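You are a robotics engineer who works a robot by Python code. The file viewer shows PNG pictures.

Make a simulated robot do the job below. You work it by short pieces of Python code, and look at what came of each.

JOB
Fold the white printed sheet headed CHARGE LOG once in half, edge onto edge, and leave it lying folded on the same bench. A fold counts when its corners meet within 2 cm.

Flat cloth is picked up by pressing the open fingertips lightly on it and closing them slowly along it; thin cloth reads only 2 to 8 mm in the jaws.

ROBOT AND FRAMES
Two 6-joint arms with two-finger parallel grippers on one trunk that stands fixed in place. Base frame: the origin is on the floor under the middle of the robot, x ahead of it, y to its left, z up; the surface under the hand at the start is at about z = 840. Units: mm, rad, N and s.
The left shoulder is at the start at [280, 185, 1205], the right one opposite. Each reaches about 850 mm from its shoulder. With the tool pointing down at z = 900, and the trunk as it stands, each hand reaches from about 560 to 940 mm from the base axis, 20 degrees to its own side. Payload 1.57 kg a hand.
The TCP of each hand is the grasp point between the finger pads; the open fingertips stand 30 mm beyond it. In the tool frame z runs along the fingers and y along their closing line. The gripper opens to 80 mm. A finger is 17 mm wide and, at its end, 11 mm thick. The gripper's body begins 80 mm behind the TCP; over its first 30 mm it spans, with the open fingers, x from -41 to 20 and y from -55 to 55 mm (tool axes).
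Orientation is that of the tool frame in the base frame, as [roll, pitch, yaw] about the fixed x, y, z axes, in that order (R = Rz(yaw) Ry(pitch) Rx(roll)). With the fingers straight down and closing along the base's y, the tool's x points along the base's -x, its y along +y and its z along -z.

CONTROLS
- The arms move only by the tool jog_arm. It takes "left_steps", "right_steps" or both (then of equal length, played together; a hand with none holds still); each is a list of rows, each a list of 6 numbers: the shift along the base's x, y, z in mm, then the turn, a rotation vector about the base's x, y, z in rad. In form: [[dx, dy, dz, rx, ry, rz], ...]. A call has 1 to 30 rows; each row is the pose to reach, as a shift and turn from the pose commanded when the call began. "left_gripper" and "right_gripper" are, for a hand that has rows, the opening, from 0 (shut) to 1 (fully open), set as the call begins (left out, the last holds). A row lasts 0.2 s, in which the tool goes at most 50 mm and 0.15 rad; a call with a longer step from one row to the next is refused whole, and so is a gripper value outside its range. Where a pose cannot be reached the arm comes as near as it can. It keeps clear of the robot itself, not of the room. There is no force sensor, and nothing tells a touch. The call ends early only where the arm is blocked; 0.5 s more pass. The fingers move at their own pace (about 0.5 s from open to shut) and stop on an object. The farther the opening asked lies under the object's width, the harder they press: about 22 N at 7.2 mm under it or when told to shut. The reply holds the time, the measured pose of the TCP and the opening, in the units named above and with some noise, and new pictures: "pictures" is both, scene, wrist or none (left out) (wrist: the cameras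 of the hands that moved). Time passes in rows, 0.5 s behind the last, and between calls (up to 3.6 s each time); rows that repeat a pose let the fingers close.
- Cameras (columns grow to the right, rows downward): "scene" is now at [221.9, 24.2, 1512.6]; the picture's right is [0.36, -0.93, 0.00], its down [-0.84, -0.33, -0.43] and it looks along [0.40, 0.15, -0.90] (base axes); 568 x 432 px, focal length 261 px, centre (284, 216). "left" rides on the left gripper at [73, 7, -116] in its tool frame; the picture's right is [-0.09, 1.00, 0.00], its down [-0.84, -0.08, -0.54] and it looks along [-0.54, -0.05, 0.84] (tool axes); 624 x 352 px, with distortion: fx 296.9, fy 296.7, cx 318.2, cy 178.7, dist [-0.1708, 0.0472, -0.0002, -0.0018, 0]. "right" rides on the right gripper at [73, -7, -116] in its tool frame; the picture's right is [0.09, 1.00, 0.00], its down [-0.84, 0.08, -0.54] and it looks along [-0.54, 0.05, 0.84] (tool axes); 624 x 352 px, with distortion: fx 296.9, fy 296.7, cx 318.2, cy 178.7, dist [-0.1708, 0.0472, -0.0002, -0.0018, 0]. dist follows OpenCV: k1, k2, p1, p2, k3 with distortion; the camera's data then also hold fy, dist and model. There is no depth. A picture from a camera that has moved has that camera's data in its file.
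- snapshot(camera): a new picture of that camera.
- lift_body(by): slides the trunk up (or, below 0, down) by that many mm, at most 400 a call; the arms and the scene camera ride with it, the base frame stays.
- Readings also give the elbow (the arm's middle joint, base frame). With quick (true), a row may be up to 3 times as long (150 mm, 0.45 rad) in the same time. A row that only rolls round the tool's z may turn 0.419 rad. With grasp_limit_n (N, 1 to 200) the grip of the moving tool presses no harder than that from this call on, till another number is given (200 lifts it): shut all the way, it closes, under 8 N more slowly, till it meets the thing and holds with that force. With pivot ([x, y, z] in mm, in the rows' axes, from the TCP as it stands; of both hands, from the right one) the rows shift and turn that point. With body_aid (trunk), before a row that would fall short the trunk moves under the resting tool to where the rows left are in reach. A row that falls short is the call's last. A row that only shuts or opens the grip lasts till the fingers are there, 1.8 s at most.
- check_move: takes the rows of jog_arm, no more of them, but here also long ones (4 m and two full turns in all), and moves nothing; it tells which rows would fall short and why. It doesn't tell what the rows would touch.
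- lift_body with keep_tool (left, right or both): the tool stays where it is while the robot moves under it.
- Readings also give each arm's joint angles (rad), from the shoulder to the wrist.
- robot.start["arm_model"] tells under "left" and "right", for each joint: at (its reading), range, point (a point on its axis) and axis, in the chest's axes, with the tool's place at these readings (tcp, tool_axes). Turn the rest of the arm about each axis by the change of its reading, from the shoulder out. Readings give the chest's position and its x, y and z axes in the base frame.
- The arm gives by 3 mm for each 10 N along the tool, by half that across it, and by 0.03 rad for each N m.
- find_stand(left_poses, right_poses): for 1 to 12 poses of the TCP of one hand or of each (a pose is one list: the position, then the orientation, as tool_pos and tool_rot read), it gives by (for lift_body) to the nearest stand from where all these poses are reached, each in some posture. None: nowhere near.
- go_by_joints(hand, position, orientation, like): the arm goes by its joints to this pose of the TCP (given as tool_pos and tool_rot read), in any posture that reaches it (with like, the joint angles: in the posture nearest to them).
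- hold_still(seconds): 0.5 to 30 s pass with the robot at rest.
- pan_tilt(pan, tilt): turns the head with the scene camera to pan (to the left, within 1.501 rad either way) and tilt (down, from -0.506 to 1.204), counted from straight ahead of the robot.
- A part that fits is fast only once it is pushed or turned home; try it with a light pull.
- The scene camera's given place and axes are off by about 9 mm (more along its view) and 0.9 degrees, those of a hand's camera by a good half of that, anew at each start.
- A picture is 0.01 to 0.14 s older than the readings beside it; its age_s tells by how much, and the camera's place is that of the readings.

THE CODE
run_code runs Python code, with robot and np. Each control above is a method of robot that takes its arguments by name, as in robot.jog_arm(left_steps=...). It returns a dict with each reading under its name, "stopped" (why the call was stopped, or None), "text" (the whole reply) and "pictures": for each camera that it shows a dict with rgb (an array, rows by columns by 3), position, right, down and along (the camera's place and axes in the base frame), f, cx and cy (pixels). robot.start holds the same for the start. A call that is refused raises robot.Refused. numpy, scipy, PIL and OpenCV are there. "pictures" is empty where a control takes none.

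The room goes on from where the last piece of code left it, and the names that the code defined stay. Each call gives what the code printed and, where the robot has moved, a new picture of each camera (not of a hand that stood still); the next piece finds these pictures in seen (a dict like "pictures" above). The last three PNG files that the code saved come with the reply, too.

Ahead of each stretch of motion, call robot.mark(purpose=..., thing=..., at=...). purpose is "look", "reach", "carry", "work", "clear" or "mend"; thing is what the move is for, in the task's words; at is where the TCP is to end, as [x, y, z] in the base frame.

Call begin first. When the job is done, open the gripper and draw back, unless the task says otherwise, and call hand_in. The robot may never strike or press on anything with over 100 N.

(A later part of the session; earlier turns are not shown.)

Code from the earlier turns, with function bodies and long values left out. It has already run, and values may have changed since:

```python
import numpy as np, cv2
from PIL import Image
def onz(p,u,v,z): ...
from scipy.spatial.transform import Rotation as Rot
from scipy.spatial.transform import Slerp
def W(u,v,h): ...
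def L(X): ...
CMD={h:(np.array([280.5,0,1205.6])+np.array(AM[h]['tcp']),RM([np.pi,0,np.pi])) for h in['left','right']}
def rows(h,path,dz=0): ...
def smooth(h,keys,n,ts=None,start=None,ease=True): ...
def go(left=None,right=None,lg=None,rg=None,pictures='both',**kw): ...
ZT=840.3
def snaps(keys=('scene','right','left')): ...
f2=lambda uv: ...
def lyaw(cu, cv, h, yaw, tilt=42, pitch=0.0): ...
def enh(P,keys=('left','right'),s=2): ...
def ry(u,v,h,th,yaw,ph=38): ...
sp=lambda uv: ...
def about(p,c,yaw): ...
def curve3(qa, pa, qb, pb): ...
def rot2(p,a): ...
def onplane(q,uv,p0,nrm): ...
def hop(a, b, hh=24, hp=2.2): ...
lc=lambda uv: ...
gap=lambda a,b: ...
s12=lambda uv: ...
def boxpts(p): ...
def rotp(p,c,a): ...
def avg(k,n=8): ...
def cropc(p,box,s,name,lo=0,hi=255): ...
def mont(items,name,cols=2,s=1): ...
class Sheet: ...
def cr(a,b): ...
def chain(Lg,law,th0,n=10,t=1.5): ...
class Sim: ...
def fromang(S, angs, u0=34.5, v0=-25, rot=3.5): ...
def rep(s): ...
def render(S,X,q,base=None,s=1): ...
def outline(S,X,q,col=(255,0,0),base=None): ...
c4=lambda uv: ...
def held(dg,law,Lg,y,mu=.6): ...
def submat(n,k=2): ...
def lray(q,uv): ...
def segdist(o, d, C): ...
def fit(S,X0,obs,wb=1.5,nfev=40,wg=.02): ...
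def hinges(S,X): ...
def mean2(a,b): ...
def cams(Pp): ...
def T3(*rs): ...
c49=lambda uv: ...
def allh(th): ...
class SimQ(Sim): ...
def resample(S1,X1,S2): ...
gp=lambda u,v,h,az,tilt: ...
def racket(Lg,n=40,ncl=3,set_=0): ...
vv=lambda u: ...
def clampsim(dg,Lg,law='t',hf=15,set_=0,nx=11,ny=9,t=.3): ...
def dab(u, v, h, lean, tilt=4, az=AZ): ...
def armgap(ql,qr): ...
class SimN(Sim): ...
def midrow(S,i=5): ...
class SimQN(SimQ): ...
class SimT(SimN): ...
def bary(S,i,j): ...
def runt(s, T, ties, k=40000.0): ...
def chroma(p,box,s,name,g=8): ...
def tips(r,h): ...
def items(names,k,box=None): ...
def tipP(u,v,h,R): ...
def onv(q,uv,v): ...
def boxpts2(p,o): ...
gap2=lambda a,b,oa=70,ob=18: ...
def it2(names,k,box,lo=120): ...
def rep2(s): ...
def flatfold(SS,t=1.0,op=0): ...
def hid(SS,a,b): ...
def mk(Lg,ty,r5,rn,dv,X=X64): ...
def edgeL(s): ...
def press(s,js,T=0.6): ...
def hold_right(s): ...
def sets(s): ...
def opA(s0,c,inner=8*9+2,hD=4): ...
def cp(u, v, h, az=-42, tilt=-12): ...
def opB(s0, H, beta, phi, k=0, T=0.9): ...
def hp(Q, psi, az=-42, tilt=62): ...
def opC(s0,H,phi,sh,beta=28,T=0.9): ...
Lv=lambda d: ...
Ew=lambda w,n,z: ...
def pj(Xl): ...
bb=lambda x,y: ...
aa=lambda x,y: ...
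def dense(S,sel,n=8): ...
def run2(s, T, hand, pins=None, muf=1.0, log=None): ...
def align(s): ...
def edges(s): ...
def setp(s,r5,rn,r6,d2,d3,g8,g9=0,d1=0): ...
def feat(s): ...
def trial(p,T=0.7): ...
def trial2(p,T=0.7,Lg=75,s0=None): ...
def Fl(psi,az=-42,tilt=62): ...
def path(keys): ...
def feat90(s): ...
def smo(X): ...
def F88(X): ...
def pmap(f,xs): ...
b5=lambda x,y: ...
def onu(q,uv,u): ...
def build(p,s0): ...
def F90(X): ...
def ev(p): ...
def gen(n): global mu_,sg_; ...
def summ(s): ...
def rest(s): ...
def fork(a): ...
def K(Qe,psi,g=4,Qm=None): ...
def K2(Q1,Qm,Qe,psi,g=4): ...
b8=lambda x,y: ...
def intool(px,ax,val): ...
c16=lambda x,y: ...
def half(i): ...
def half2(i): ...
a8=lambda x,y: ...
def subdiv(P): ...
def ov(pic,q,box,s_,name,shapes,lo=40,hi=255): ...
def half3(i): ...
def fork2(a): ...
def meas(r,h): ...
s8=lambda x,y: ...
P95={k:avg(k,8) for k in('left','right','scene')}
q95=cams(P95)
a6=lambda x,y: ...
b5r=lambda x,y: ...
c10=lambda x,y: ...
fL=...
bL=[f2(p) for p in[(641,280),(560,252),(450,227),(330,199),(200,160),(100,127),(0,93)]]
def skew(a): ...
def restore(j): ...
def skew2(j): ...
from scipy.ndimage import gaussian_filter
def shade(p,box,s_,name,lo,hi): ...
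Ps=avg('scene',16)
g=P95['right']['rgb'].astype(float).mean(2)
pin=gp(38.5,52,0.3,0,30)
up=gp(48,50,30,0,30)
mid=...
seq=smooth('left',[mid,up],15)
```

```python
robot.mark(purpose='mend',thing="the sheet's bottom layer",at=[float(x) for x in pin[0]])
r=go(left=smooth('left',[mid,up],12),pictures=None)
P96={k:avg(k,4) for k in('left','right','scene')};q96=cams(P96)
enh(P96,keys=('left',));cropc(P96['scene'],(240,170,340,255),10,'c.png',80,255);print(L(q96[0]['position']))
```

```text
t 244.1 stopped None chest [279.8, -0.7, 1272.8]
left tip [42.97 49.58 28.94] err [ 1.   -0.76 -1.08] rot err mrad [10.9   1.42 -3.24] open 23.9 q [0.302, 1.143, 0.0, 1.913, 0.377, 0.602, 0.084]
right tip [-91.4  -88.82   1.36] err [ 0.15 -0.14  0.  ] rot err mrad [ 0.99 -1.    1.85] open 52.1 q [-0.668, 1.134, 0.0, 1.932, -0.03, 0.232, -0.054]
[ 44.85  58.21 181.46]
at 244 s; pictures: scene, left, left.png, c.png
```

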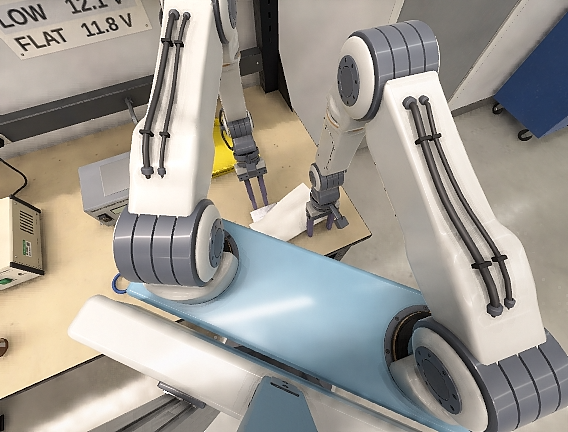

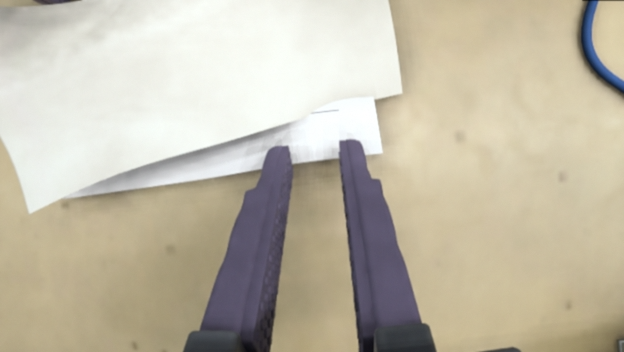

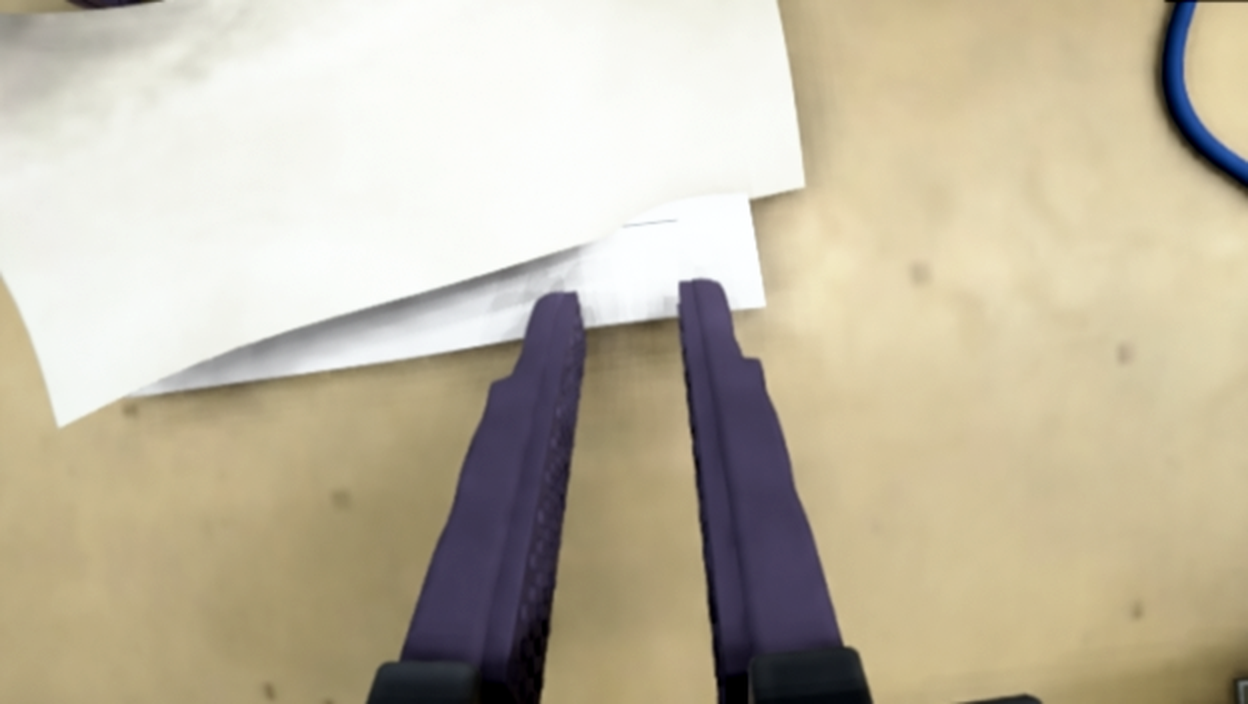

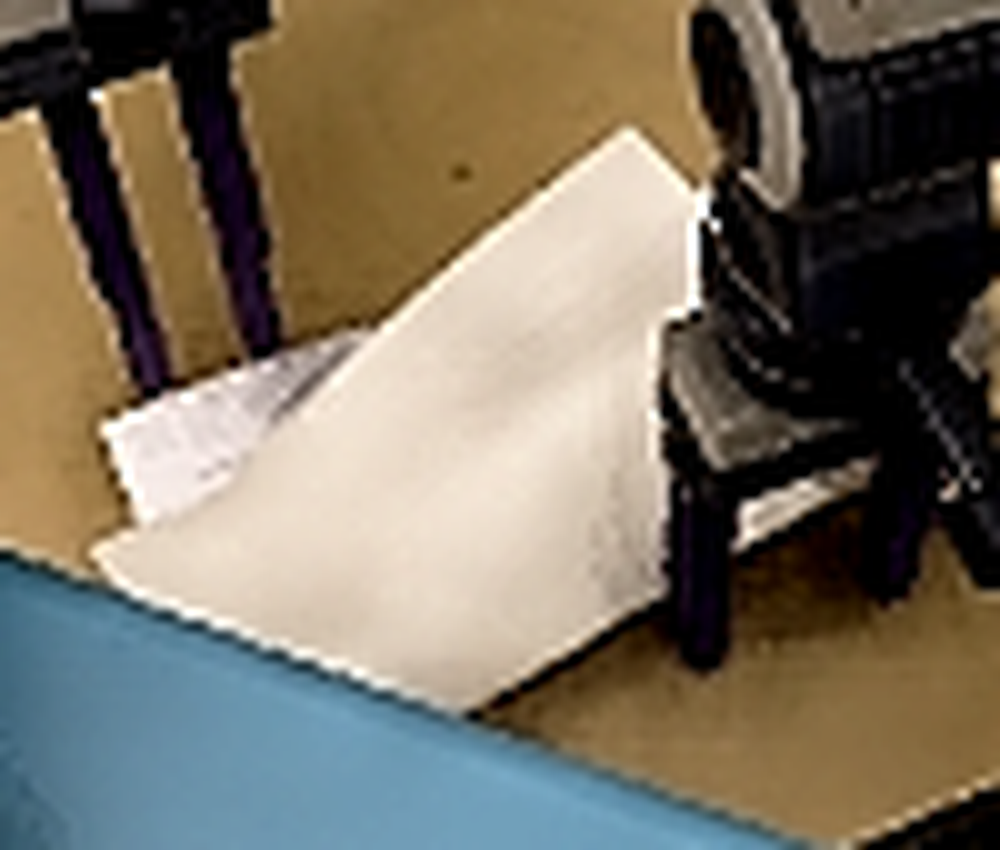

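```python
print('C',T3((q96[0],f2((59,428))),(q96[2],c10(630,127))))
print('D',T3((q96[0],f2((805,188))),(q95[0],a6(878,647)),(q95[1],b5r(770,674))))
print('A',T3((q96[0],f2((766,307))),(q95[0],a6(848,842)),(q95[1],b5r(630,864))))
f96=[f2(p) for p in[(805,188),(750,199),(685,213),(622,229),(560,251),(480,276),(400,299),(300,326),(200,363),(130,396),(59,428)]]
for a,e in curve3(q95[0],fL,q96[0],f96): print('far',np.round(a,1),round(e,1))
b96=[f2(p) for p in[(766,307),(680,317),(585,328),(520,340),(400,360),(280,378),(130,396)]]
for a,e in curve3(q95[0],bL,q96[0],b96): print('bot',np.round(a,1),round(e,1))
r96=[f2(p) for p in[(59,428),(45,385),(30,340),(15,300),(0,272)]]
rR=[f2(p) for p in[(497,386),(480,440),(468,490),(475,535),(482,572)]]
for a,e in curve3(q96[0],r96,q95[1],rR): print('right',np.round(a,1),round(e,1))
cropc(P96['left'],(280,70,420,170),8,'a.png',150,255)
```

```text
C (array([ 55.2, -96. ,  59.3]), [0.0, 0.0])
D (array([  8.4, 102. ,   6.3]), [1.6, 1.2, 2.2])
A (array([42.6, 85.3, 14.7]), [1.7, 1.2, 2.4])
far [10.  96.5 11.1] 0.0
far [11.1 84.   9.1] 0.0
far [18.  42.8 13. ] 0.0
far [26.8 13.4 27.9] 0.0
far [ 32.6 -10.   41.1] 0.0
far [ 35.7 -25.3  48.2] 0.0
far [ 39.7 -39.6  54.9] 0.0
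far [ 41.9 -48.2  57.5] 0.0
far [ 44.1 -55.3  59.3] 0.0
far [ 49.5 -72.9  61.6] 0.0
far [ 52.9 -84.2  63. ] 0.0
bot [42.7 81.7 17.6] 0.0
bot [43.5 39.5 15.6] 0.0
bot [46.2  0.6  9.9] 0.0
bot [ 48.  -32.8   5.2] 0.0
bot [ 49.4 -63.4   6.1] 0.0
bot [ 49.7 -81.5   6.6] 0.1
bot [ 50.  -94.7   7.6] 0.0
right [  48.4 -146.1   -1.4] 19.8
right [  34.9 -142.1    7.5] 16.4
right [  21.8 -138.2   16.5] 13.3
right [  10.9 -134.8   24.3] 10.8
right [   3.6 -132.7   30.1] 9.6
at 244 s; pictures: a.png
```

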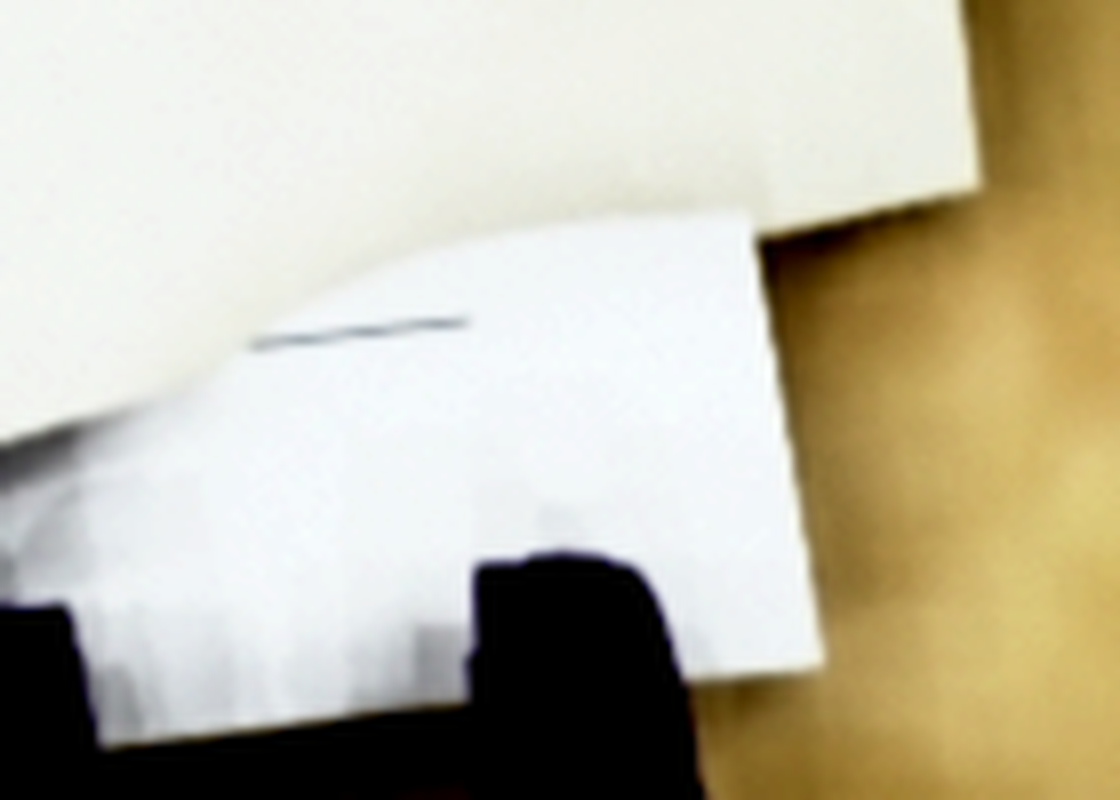

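```python
r=go(left=smooth('left',[gp(40,52,20,0,30),gp(38.5,52,1.0,0,30)],8),pictures=None)
P97={k:avg(k,4) for k in('left','right','scene')};q97=cams(P97)
enh(P97);cropc(P97['scene'],(240,170,340,255),10,'c.png',80,255)
```

```text
t 246.1 stopped None chest [279.3, -0.9, 1273.3]
left tip [32.96 51.76  4.9 ] err [ 0.6  -0.45  3.82] rot err mrad [ 6.56  5.4  -2.75] open 23.8 q [0.298, 1.218, 0.0, 1.888, 0.415, 0.56, 0.04]
right tip [-91.54 -88.68   1.36] err [0. 0. 0.] rot err mrad [ 0.99 -1.    1.85] open 52.1 q [-0.668, 1.136, 0.0, 1.93, -0.03, 0.23, -0.056]
at 246 s; pictures: scene, left, left.png, right.png, c.png
```

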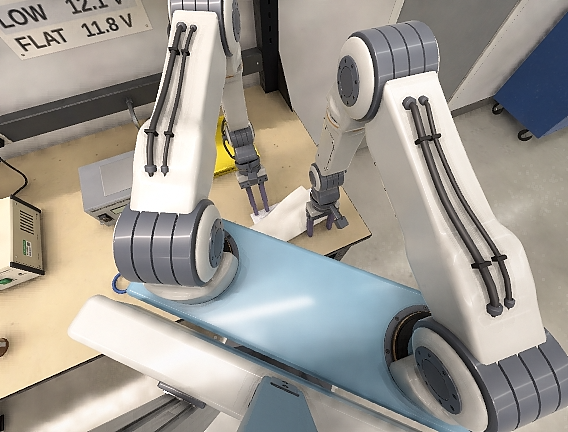

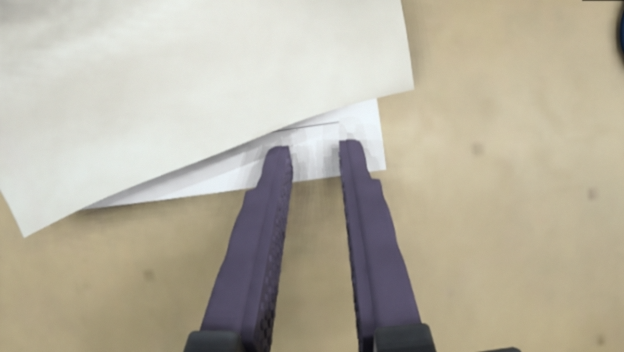

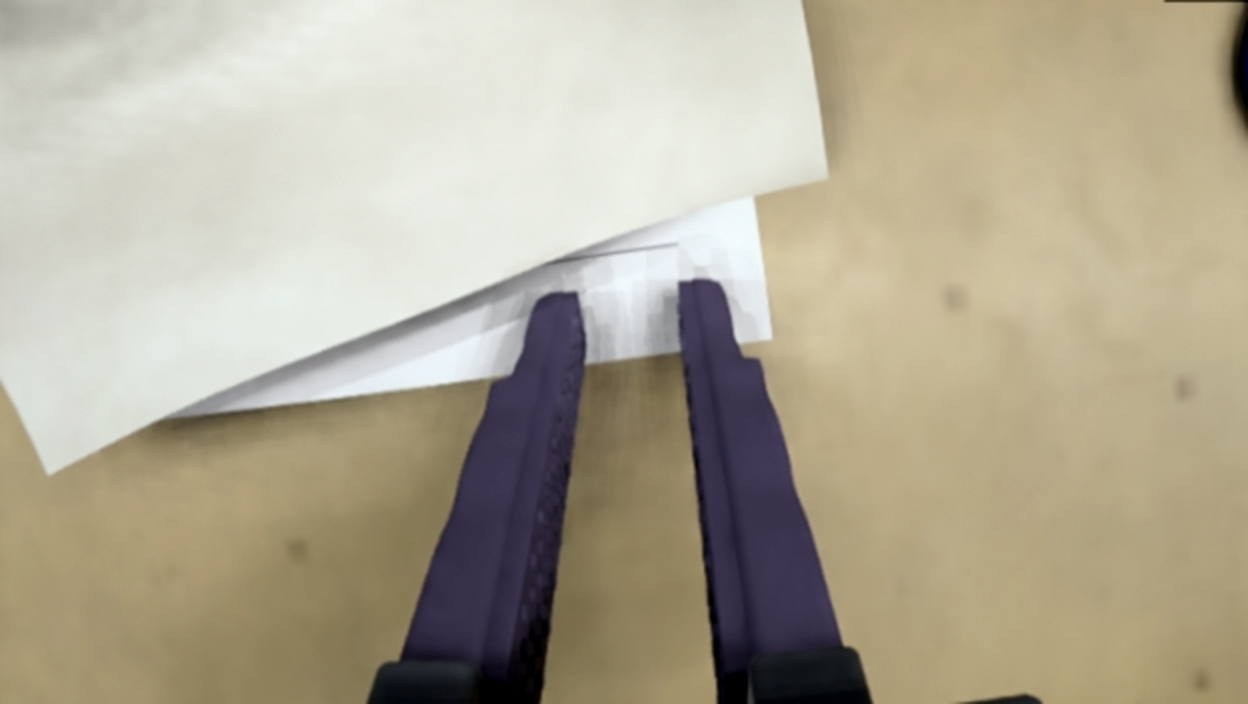

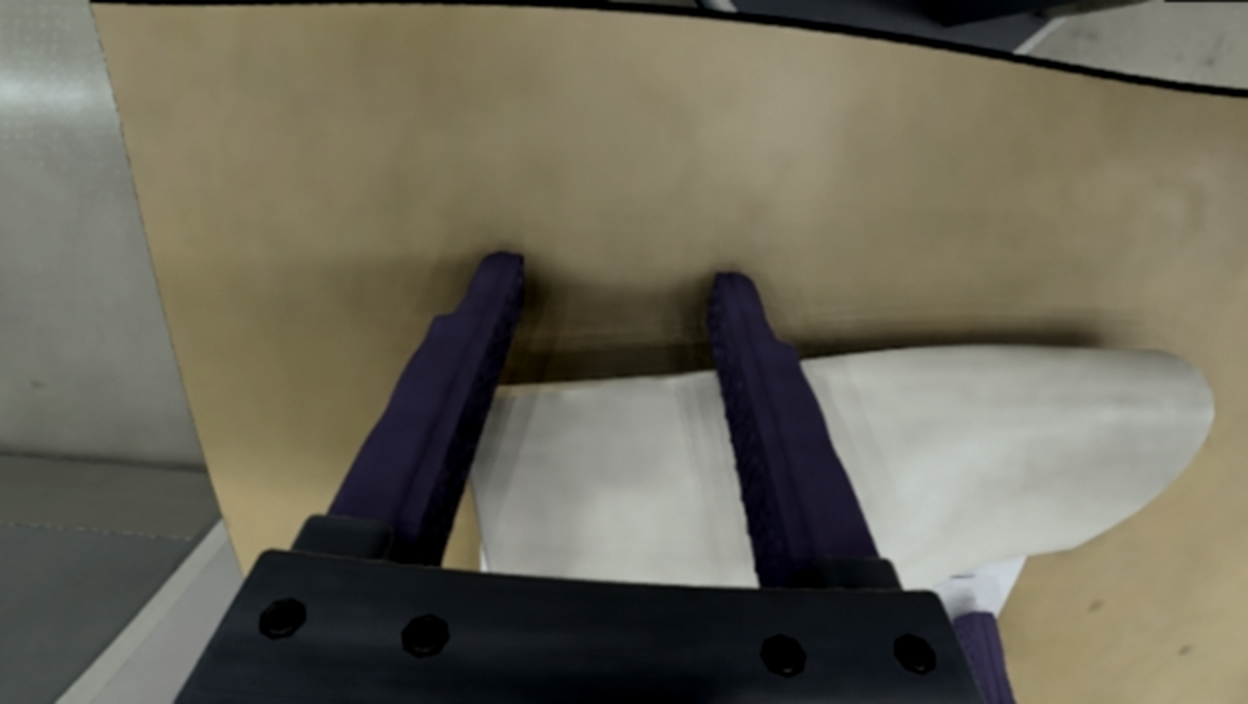

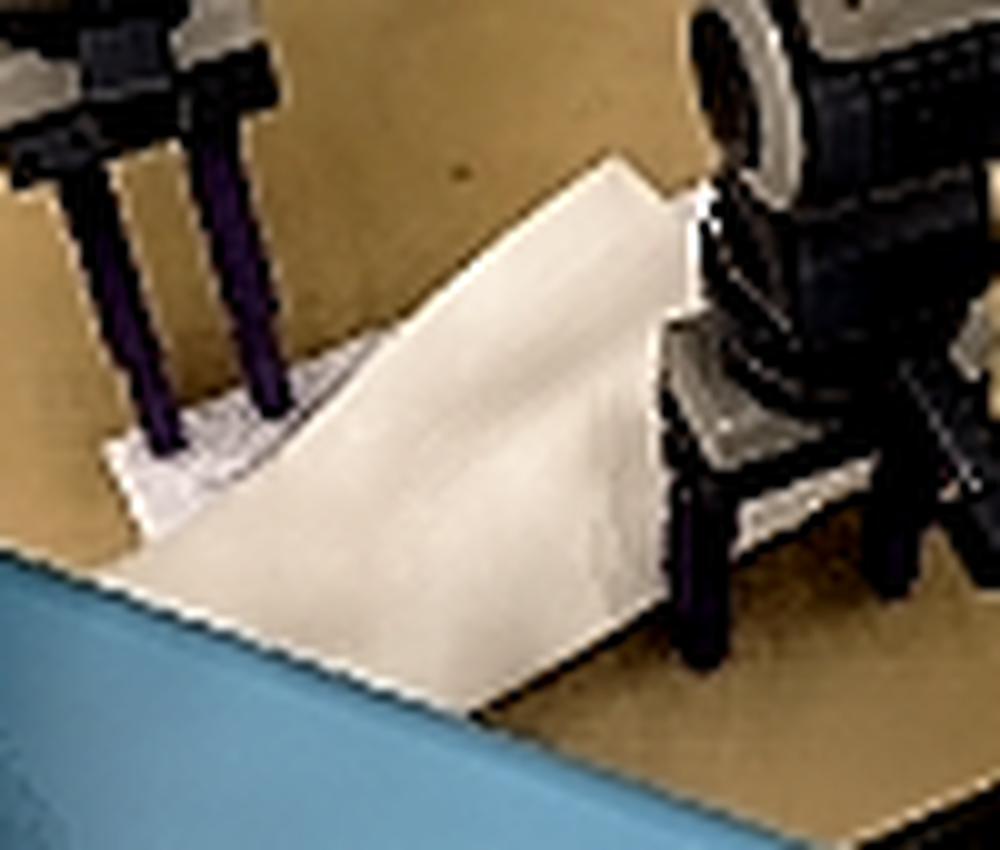

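```python
P97={k:avg(k,8) for k in('left','right','scene')};q97=cams(P97)
print('C',T3((q97[0],f2((50,475))),(q97[2],c10(612,155))))
print('D',T3((q97[0],f2((829,178))),(q97[1],f2((1072,549)))))
print('A',np.round(L(onz(q97[0],*f2((773,339)),ZT+1)),1))
f97=[f2(p) for p in[(829,178),(752,196),(680,215),(600,243),(520,274),(440,305),(350,340),(260,377),(165,419),(110,445),(50,475)]]
s97=[c10(*p) for p in[(95,570),(140,548),(200,503),(270,455),(320,410),(370,362),(420,305),(480,250),(545,200),(612,155)]]
for a,e in curve3(q97[0],f97,q97[2],s97): print('far',np.round(a,1),round(e,1))
lR=[f2(p) for p in[(1072,549),(1110,528),(1150,502),(1185,468),(1207,435),(1215,408),(1208,382),(1190,362),(1165,351)]]
lL=[f2(p) for p in[(829,178),(818,110),(808,50),(801,0)]]
for a,e in curve3(q97[0],lL,q97[1],lR): print('left',np.round(a,1),round(e,1))
shade(avg('scene',16),(240,170,340,255),10,'c.png',190,250);shade(P97['right'],(220,150,624,352),3,'b.png',150,225)
g=P97['left']['rgb'].astype(float).mean(2);lo,hi=np.percentile(g[10:110,60:300],[1,99.5]);shade(P97['left'],(0,0,430,245),3,'a.png',lo,hi)
```

```text
C (array([ 58.5, -92.5,  41.5]), [0.7, 0.7])
D (array([  2.8, 105.1,  -0.4]), [1.0, 1.0])
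A [43.6 86.5  1. ]
far [  2.2 104.5   1.5] 1.0
far [ 5.4 84.7 -0.2] 0.1
far [ 9.7 64.9  5.2] 0.0
far [15.  43.9  6.6] 0.1
far [21.4 23.7 11.5] 0.1
far [27.4  5.  18.4] 0.1
far [ 34.  -13.9  29. ] 0.1
far [ 40.3 -33.3  36.5] 0.0
far [ 47.6 -57.   41.1] 0.1
far [ 52.8 -74.2  41.3] 0.0
far [ 58.5 -92.5  41.5] 0.7
left [  2.  106.1  -0.8] 0.0
left [-13.4 102.3   9.1] 0.0
left [-26.   99.5  16.7] 0.1
left [-36.3  98.   22.2] 0.0
at 246 s; pictures: c.png, b.png, a.png
```

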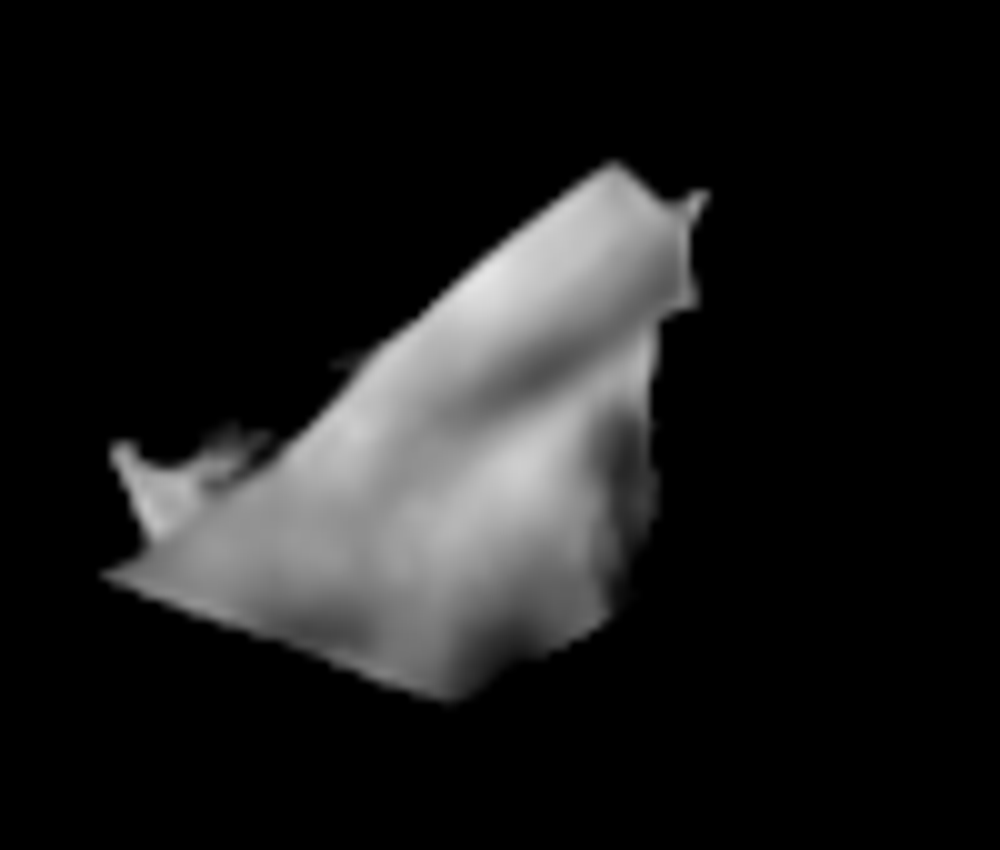

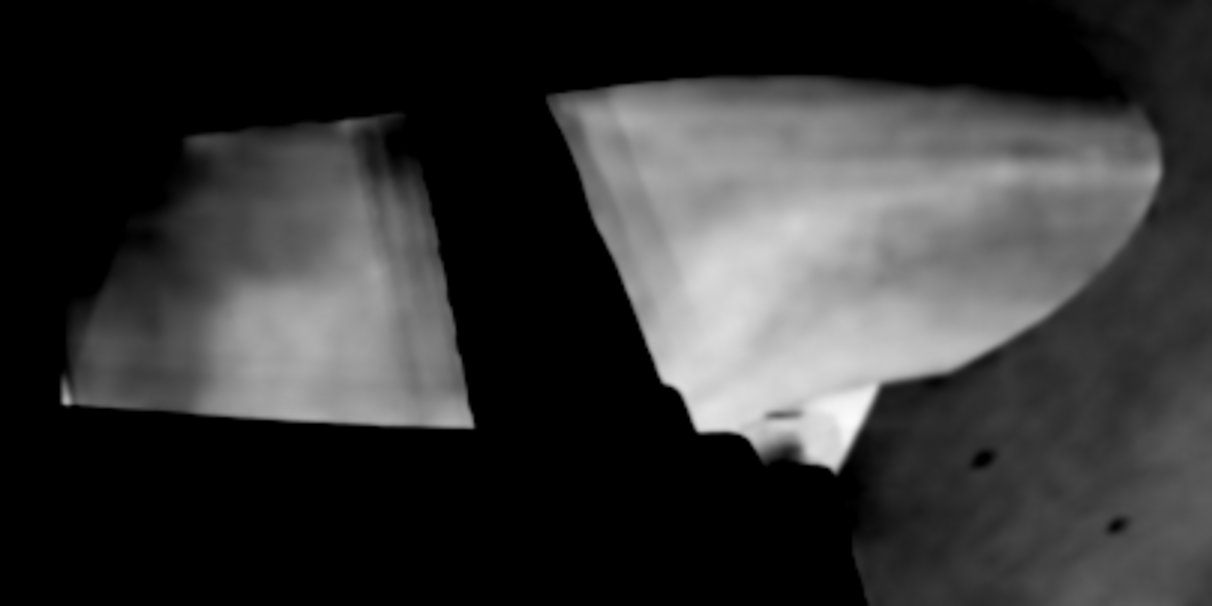

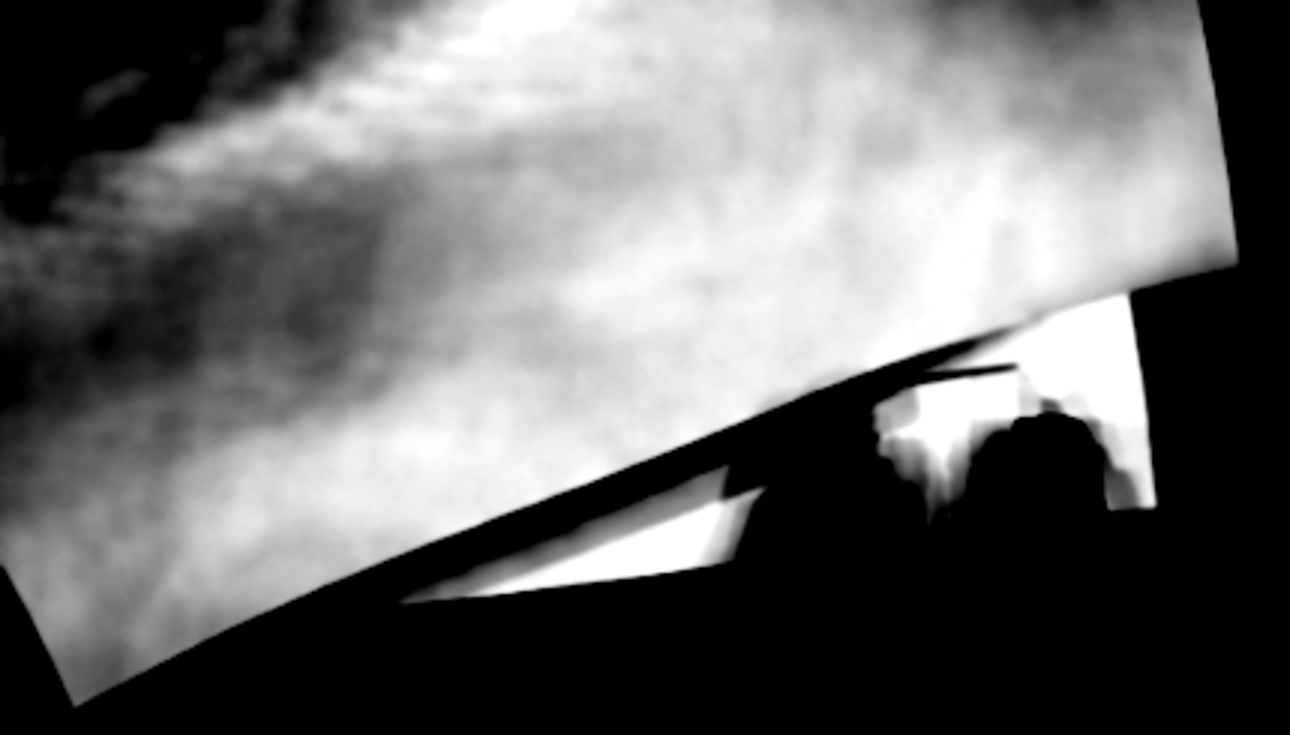

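```python
n=8
rs_=smooth('right',[gp(-97,-90,8,0,9),gp(-99,-90,30,0,9),gp(-92,-90,52,0,9)],n)
ls_=smooth('left',[gp(38.5,52,3.0,0,30)],n)
robot.mark(purpose='mend',thing="the sheet's fold",at=[float(x) for x in rs_[-1][0]])
r=go(left=ls_,right=rs_,pictures=None)
P98={k:avg(k,4) for k in('left','right','scene')};q98=cams(P98)
enh(P98);cropc(P98['scene'],(240,170,340,255),10,'c.png',80,255)
```

```text
t 248.3 stopped None chest [279.6, -0.9, 1272.9]
left tip [32.94 52.02  4.9 ] err [ 0.58 -0.03  1.82] rot err mrad [ 1.38  5.4  -0.74] open 24.2 q [0.304, 1.215, 0.0, 1.894, 0.422, 0.557, 0.031]
right tip [-96.4  -91.53  52.96] err [ 1.51 -1.72  0.97] rot err mrad [ 6.51 -3.08  0.04] open 52.1 q [-0.661, 0.976, 0.0, 2.033, -0.028, 0.288, -0.065]
at 248 s; pictures: scene, right, left.png, right.png, c.png
```

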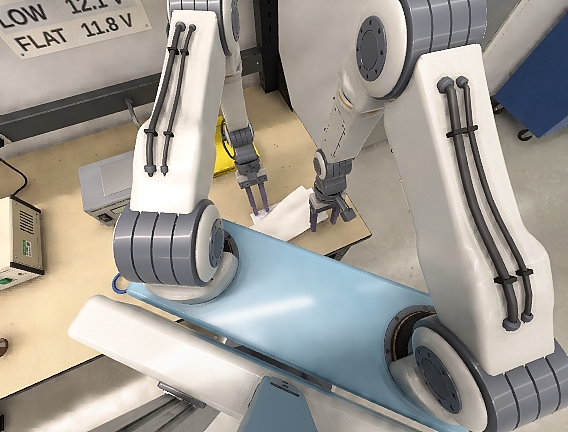

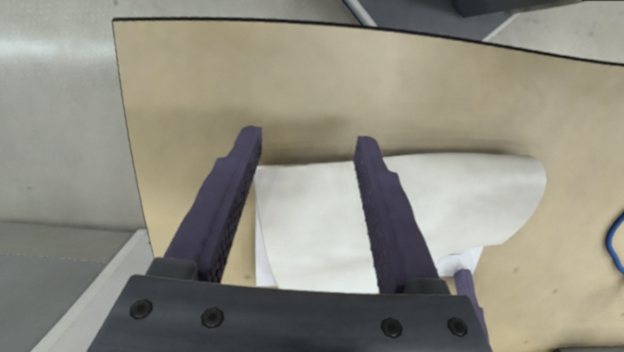

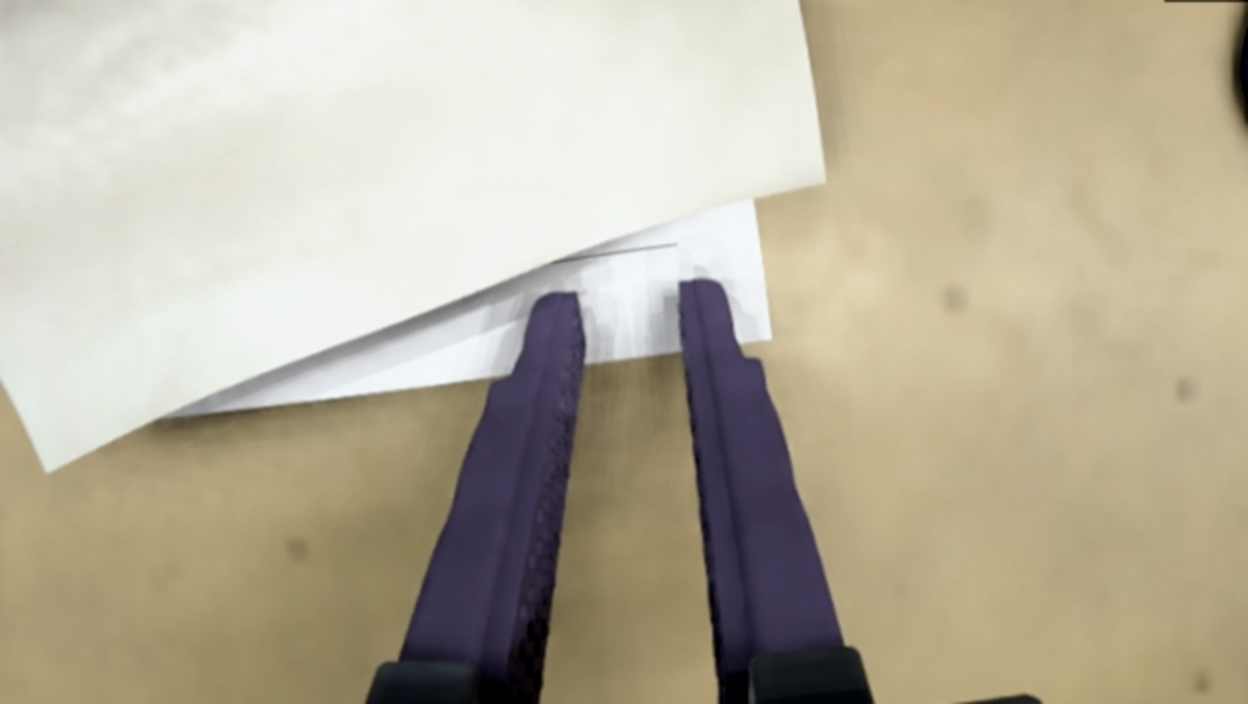

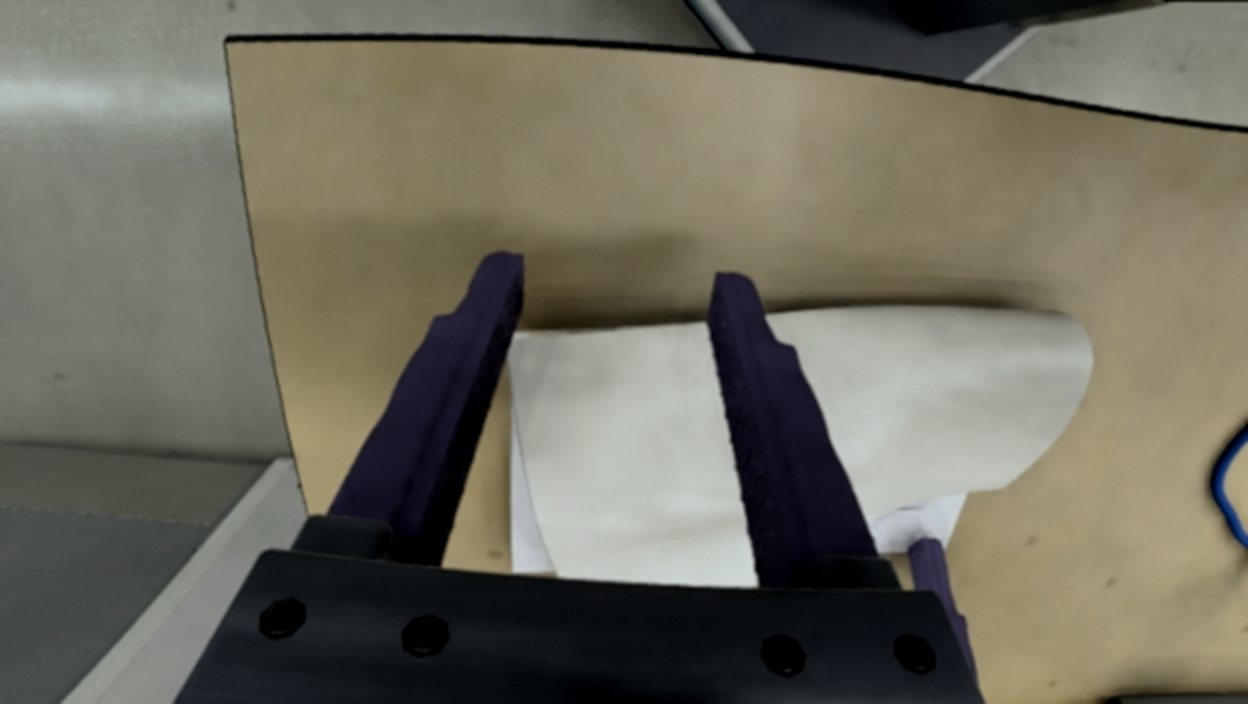

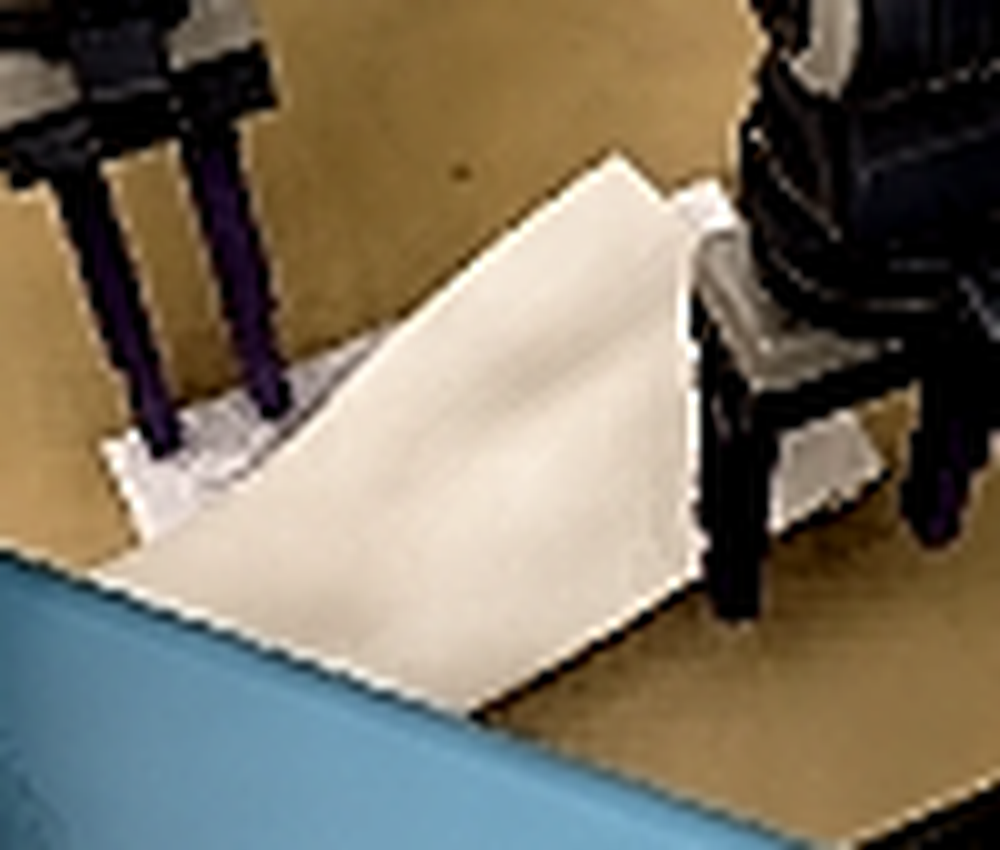

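```python
print('fold right end',T3((q98[1],f2((508,335))),(q98[2],c10(889,468))))
print('B',T3((q98[1],f2((512,573))),(q98[2],c10(713,183))))
print('C',T3((q98[0],f2((48,473))),(q98[2],c10(617,152))))
print('D',T3((q98[0],f2((826,182))),(q98[1],f2((1004,488)))))
fo97=[f2(p) for p in[(440,388),(500,386),(620,378),(715,371),(800,360),(900,349),(1000,345),(1100,347),(1165,351)]]
fo98=[f2(p) for p in[(508,335),(560,331),(640,326),(705,321),(770,313),(850,306),(950,306),(1060,312)]]
sF=[c10(*p) for p in[(889,468),(780,530),(690,585),(600,638),(520,685),(465,713)]]
for a,e in curve3(q98[2],sF,q98[1],fo98): print('fold',np.round(a,1),round(e,1))
rR=[f2(p) for p in[(508,335),(511,380),(516,425),(528,480),(545,540),(560,577),(575,620)]]
rL=[f2(p) for p in[(48,473),(25,428),(0,380)]]
for a,e in curve3(q98[0],rL,q98[1],rR): print('right',np.round(a,1),round(e,1))
l97=[f2(p) for p in[(1072,549),(1110,528),(1150,502),(1185,468),(1207,435),(1215,408),(1208,382),(1190,362),(1165,351)]]
l98=[f2(p) for p in[(1004,488),(1035,462),(1060,435),(1080,405),(1091,375),(1093,352),(1087,332),(1075,319),(1058,312)]]
for a,e in curve3(q98[1],l98,q97[1],l97): print('left',np.round(a,1),round(e,1))
cropc(P98['right'],(230,140,400,300),6,'b.png',80,240)
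```

```text
fold right end (array([ -70.7, -127.7,   33.5]), [0.7, 0.7])
B (array([  50.4, -128. ,   15.8]), [1.6, 1.6])
C (array([ 58. , -94.2,  41.3]), [0.1, 0.1])
D (array([  2.7, 104.5,   0.2]), [0.9, 0.9])
fold [ -70.7 -127.7   33.5] 0.7
fold [-71.5 -92.9  20. ] 0.0
fold [-79.5 -58.7  25.5] 0.0
fold [-81.9 -29.   16. ] 0.0
fold [-87.8  -0.4  19.2] 0.0
fold [-91.4  18.7  24.3] 0.0
right [  58.3 -100.    35.9] 0.9
right [  46.5 -101.4   39.4] 0.1
right [  34.  -104.4   41.1] 0.1
left [  4.  105.   -1.3] 0.1
left [-20.2 103.1  12.3] 0.1
left [-41.   99.   23.4] 0.1
left [-58.6  96.4  29.5] 0.1
left [-73.5  92.   33. ] 0.0
left [-82.5  89.9  31.6] 0.0
left [-87.6  91.6  23.4] 0.0
left [-83.6 112.5  -7.2] 0.0
left [-92.8  79.   18.4] 0.1
at 248 s; pictures: b.png
```

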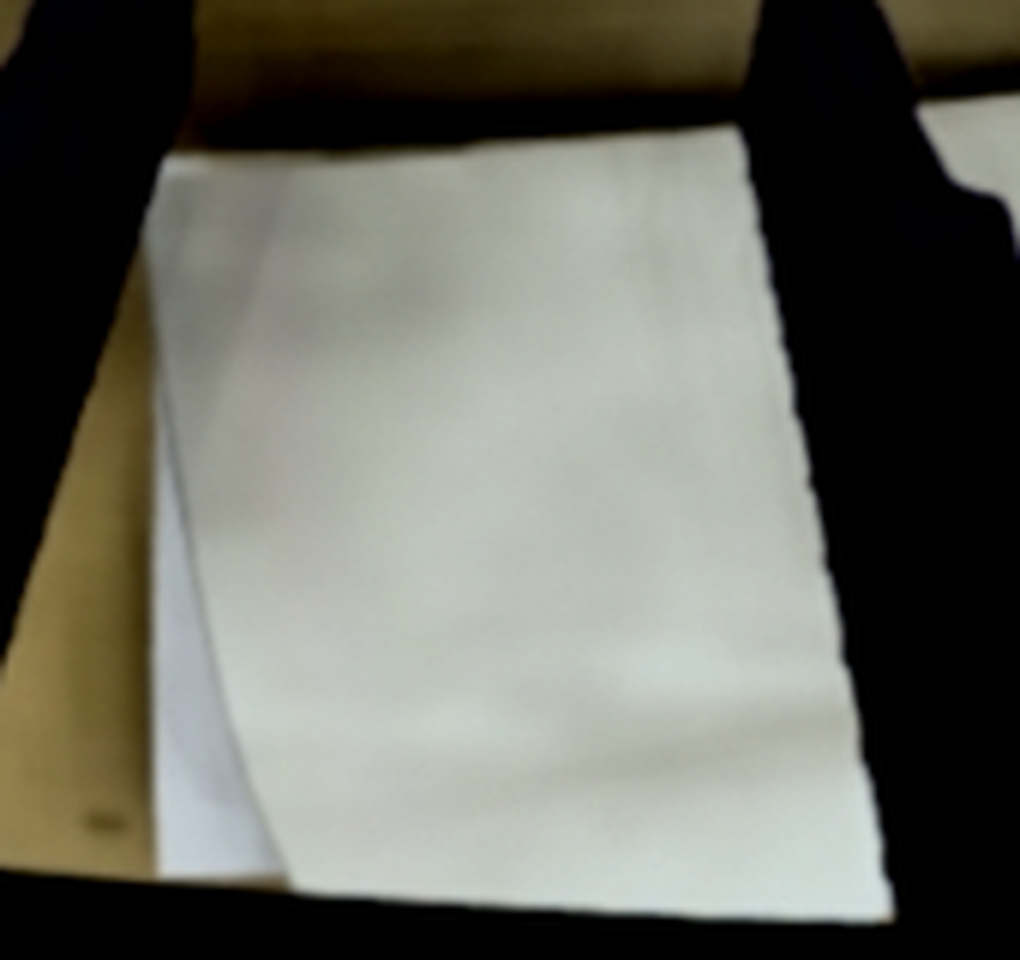

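```python
keys=[gp(-72,-86,52,0,9),gp(-67,-86,39,0,9),gp(-72,-86,20,0,9),gp(-77,-86,0.5,0,9)]
seq=smooth('right',keys,14)
print('gap',min(gap2(CMD['left'],p,24,52) for p in seq))
robot.mark(purpose='work',thing="the sheet's fold",at=[float(x) for x in seq[-1][0]])
r=go(right=seq,pictures=None)
P99={k:avg(k,4) for k in('left','right','scene')};q99=cams(P99)
enh(P99);cropc(P99['scene'],(240,170,340,255),10,'c.png',80,255)
```

```text
gap 59.88939185772104
t 251.4 stopped None chest [279.5, -0.9, 1273.0]
left tip [33.01 52.09  4.9 ] err [0.65 0.04 1.82] rot err mrad [ 1.38  5.4  -0.74] open 24.2 q [0.304, 1.216, 0.0, 1.892, 0.422, 0.559, 0.03]
right tip [-81.53 -87.68   1.66] err [ 1.38 -1.85  1.17] rot err mrad [ 5.52 -3.08 -1.8 ] open 52.1 q [-0.679, 1.136, 0.0, 1.899, -0.023, 0.26, -0.052]
at 252 s; pictures: scene, right, left.png, right.png, c.png
```

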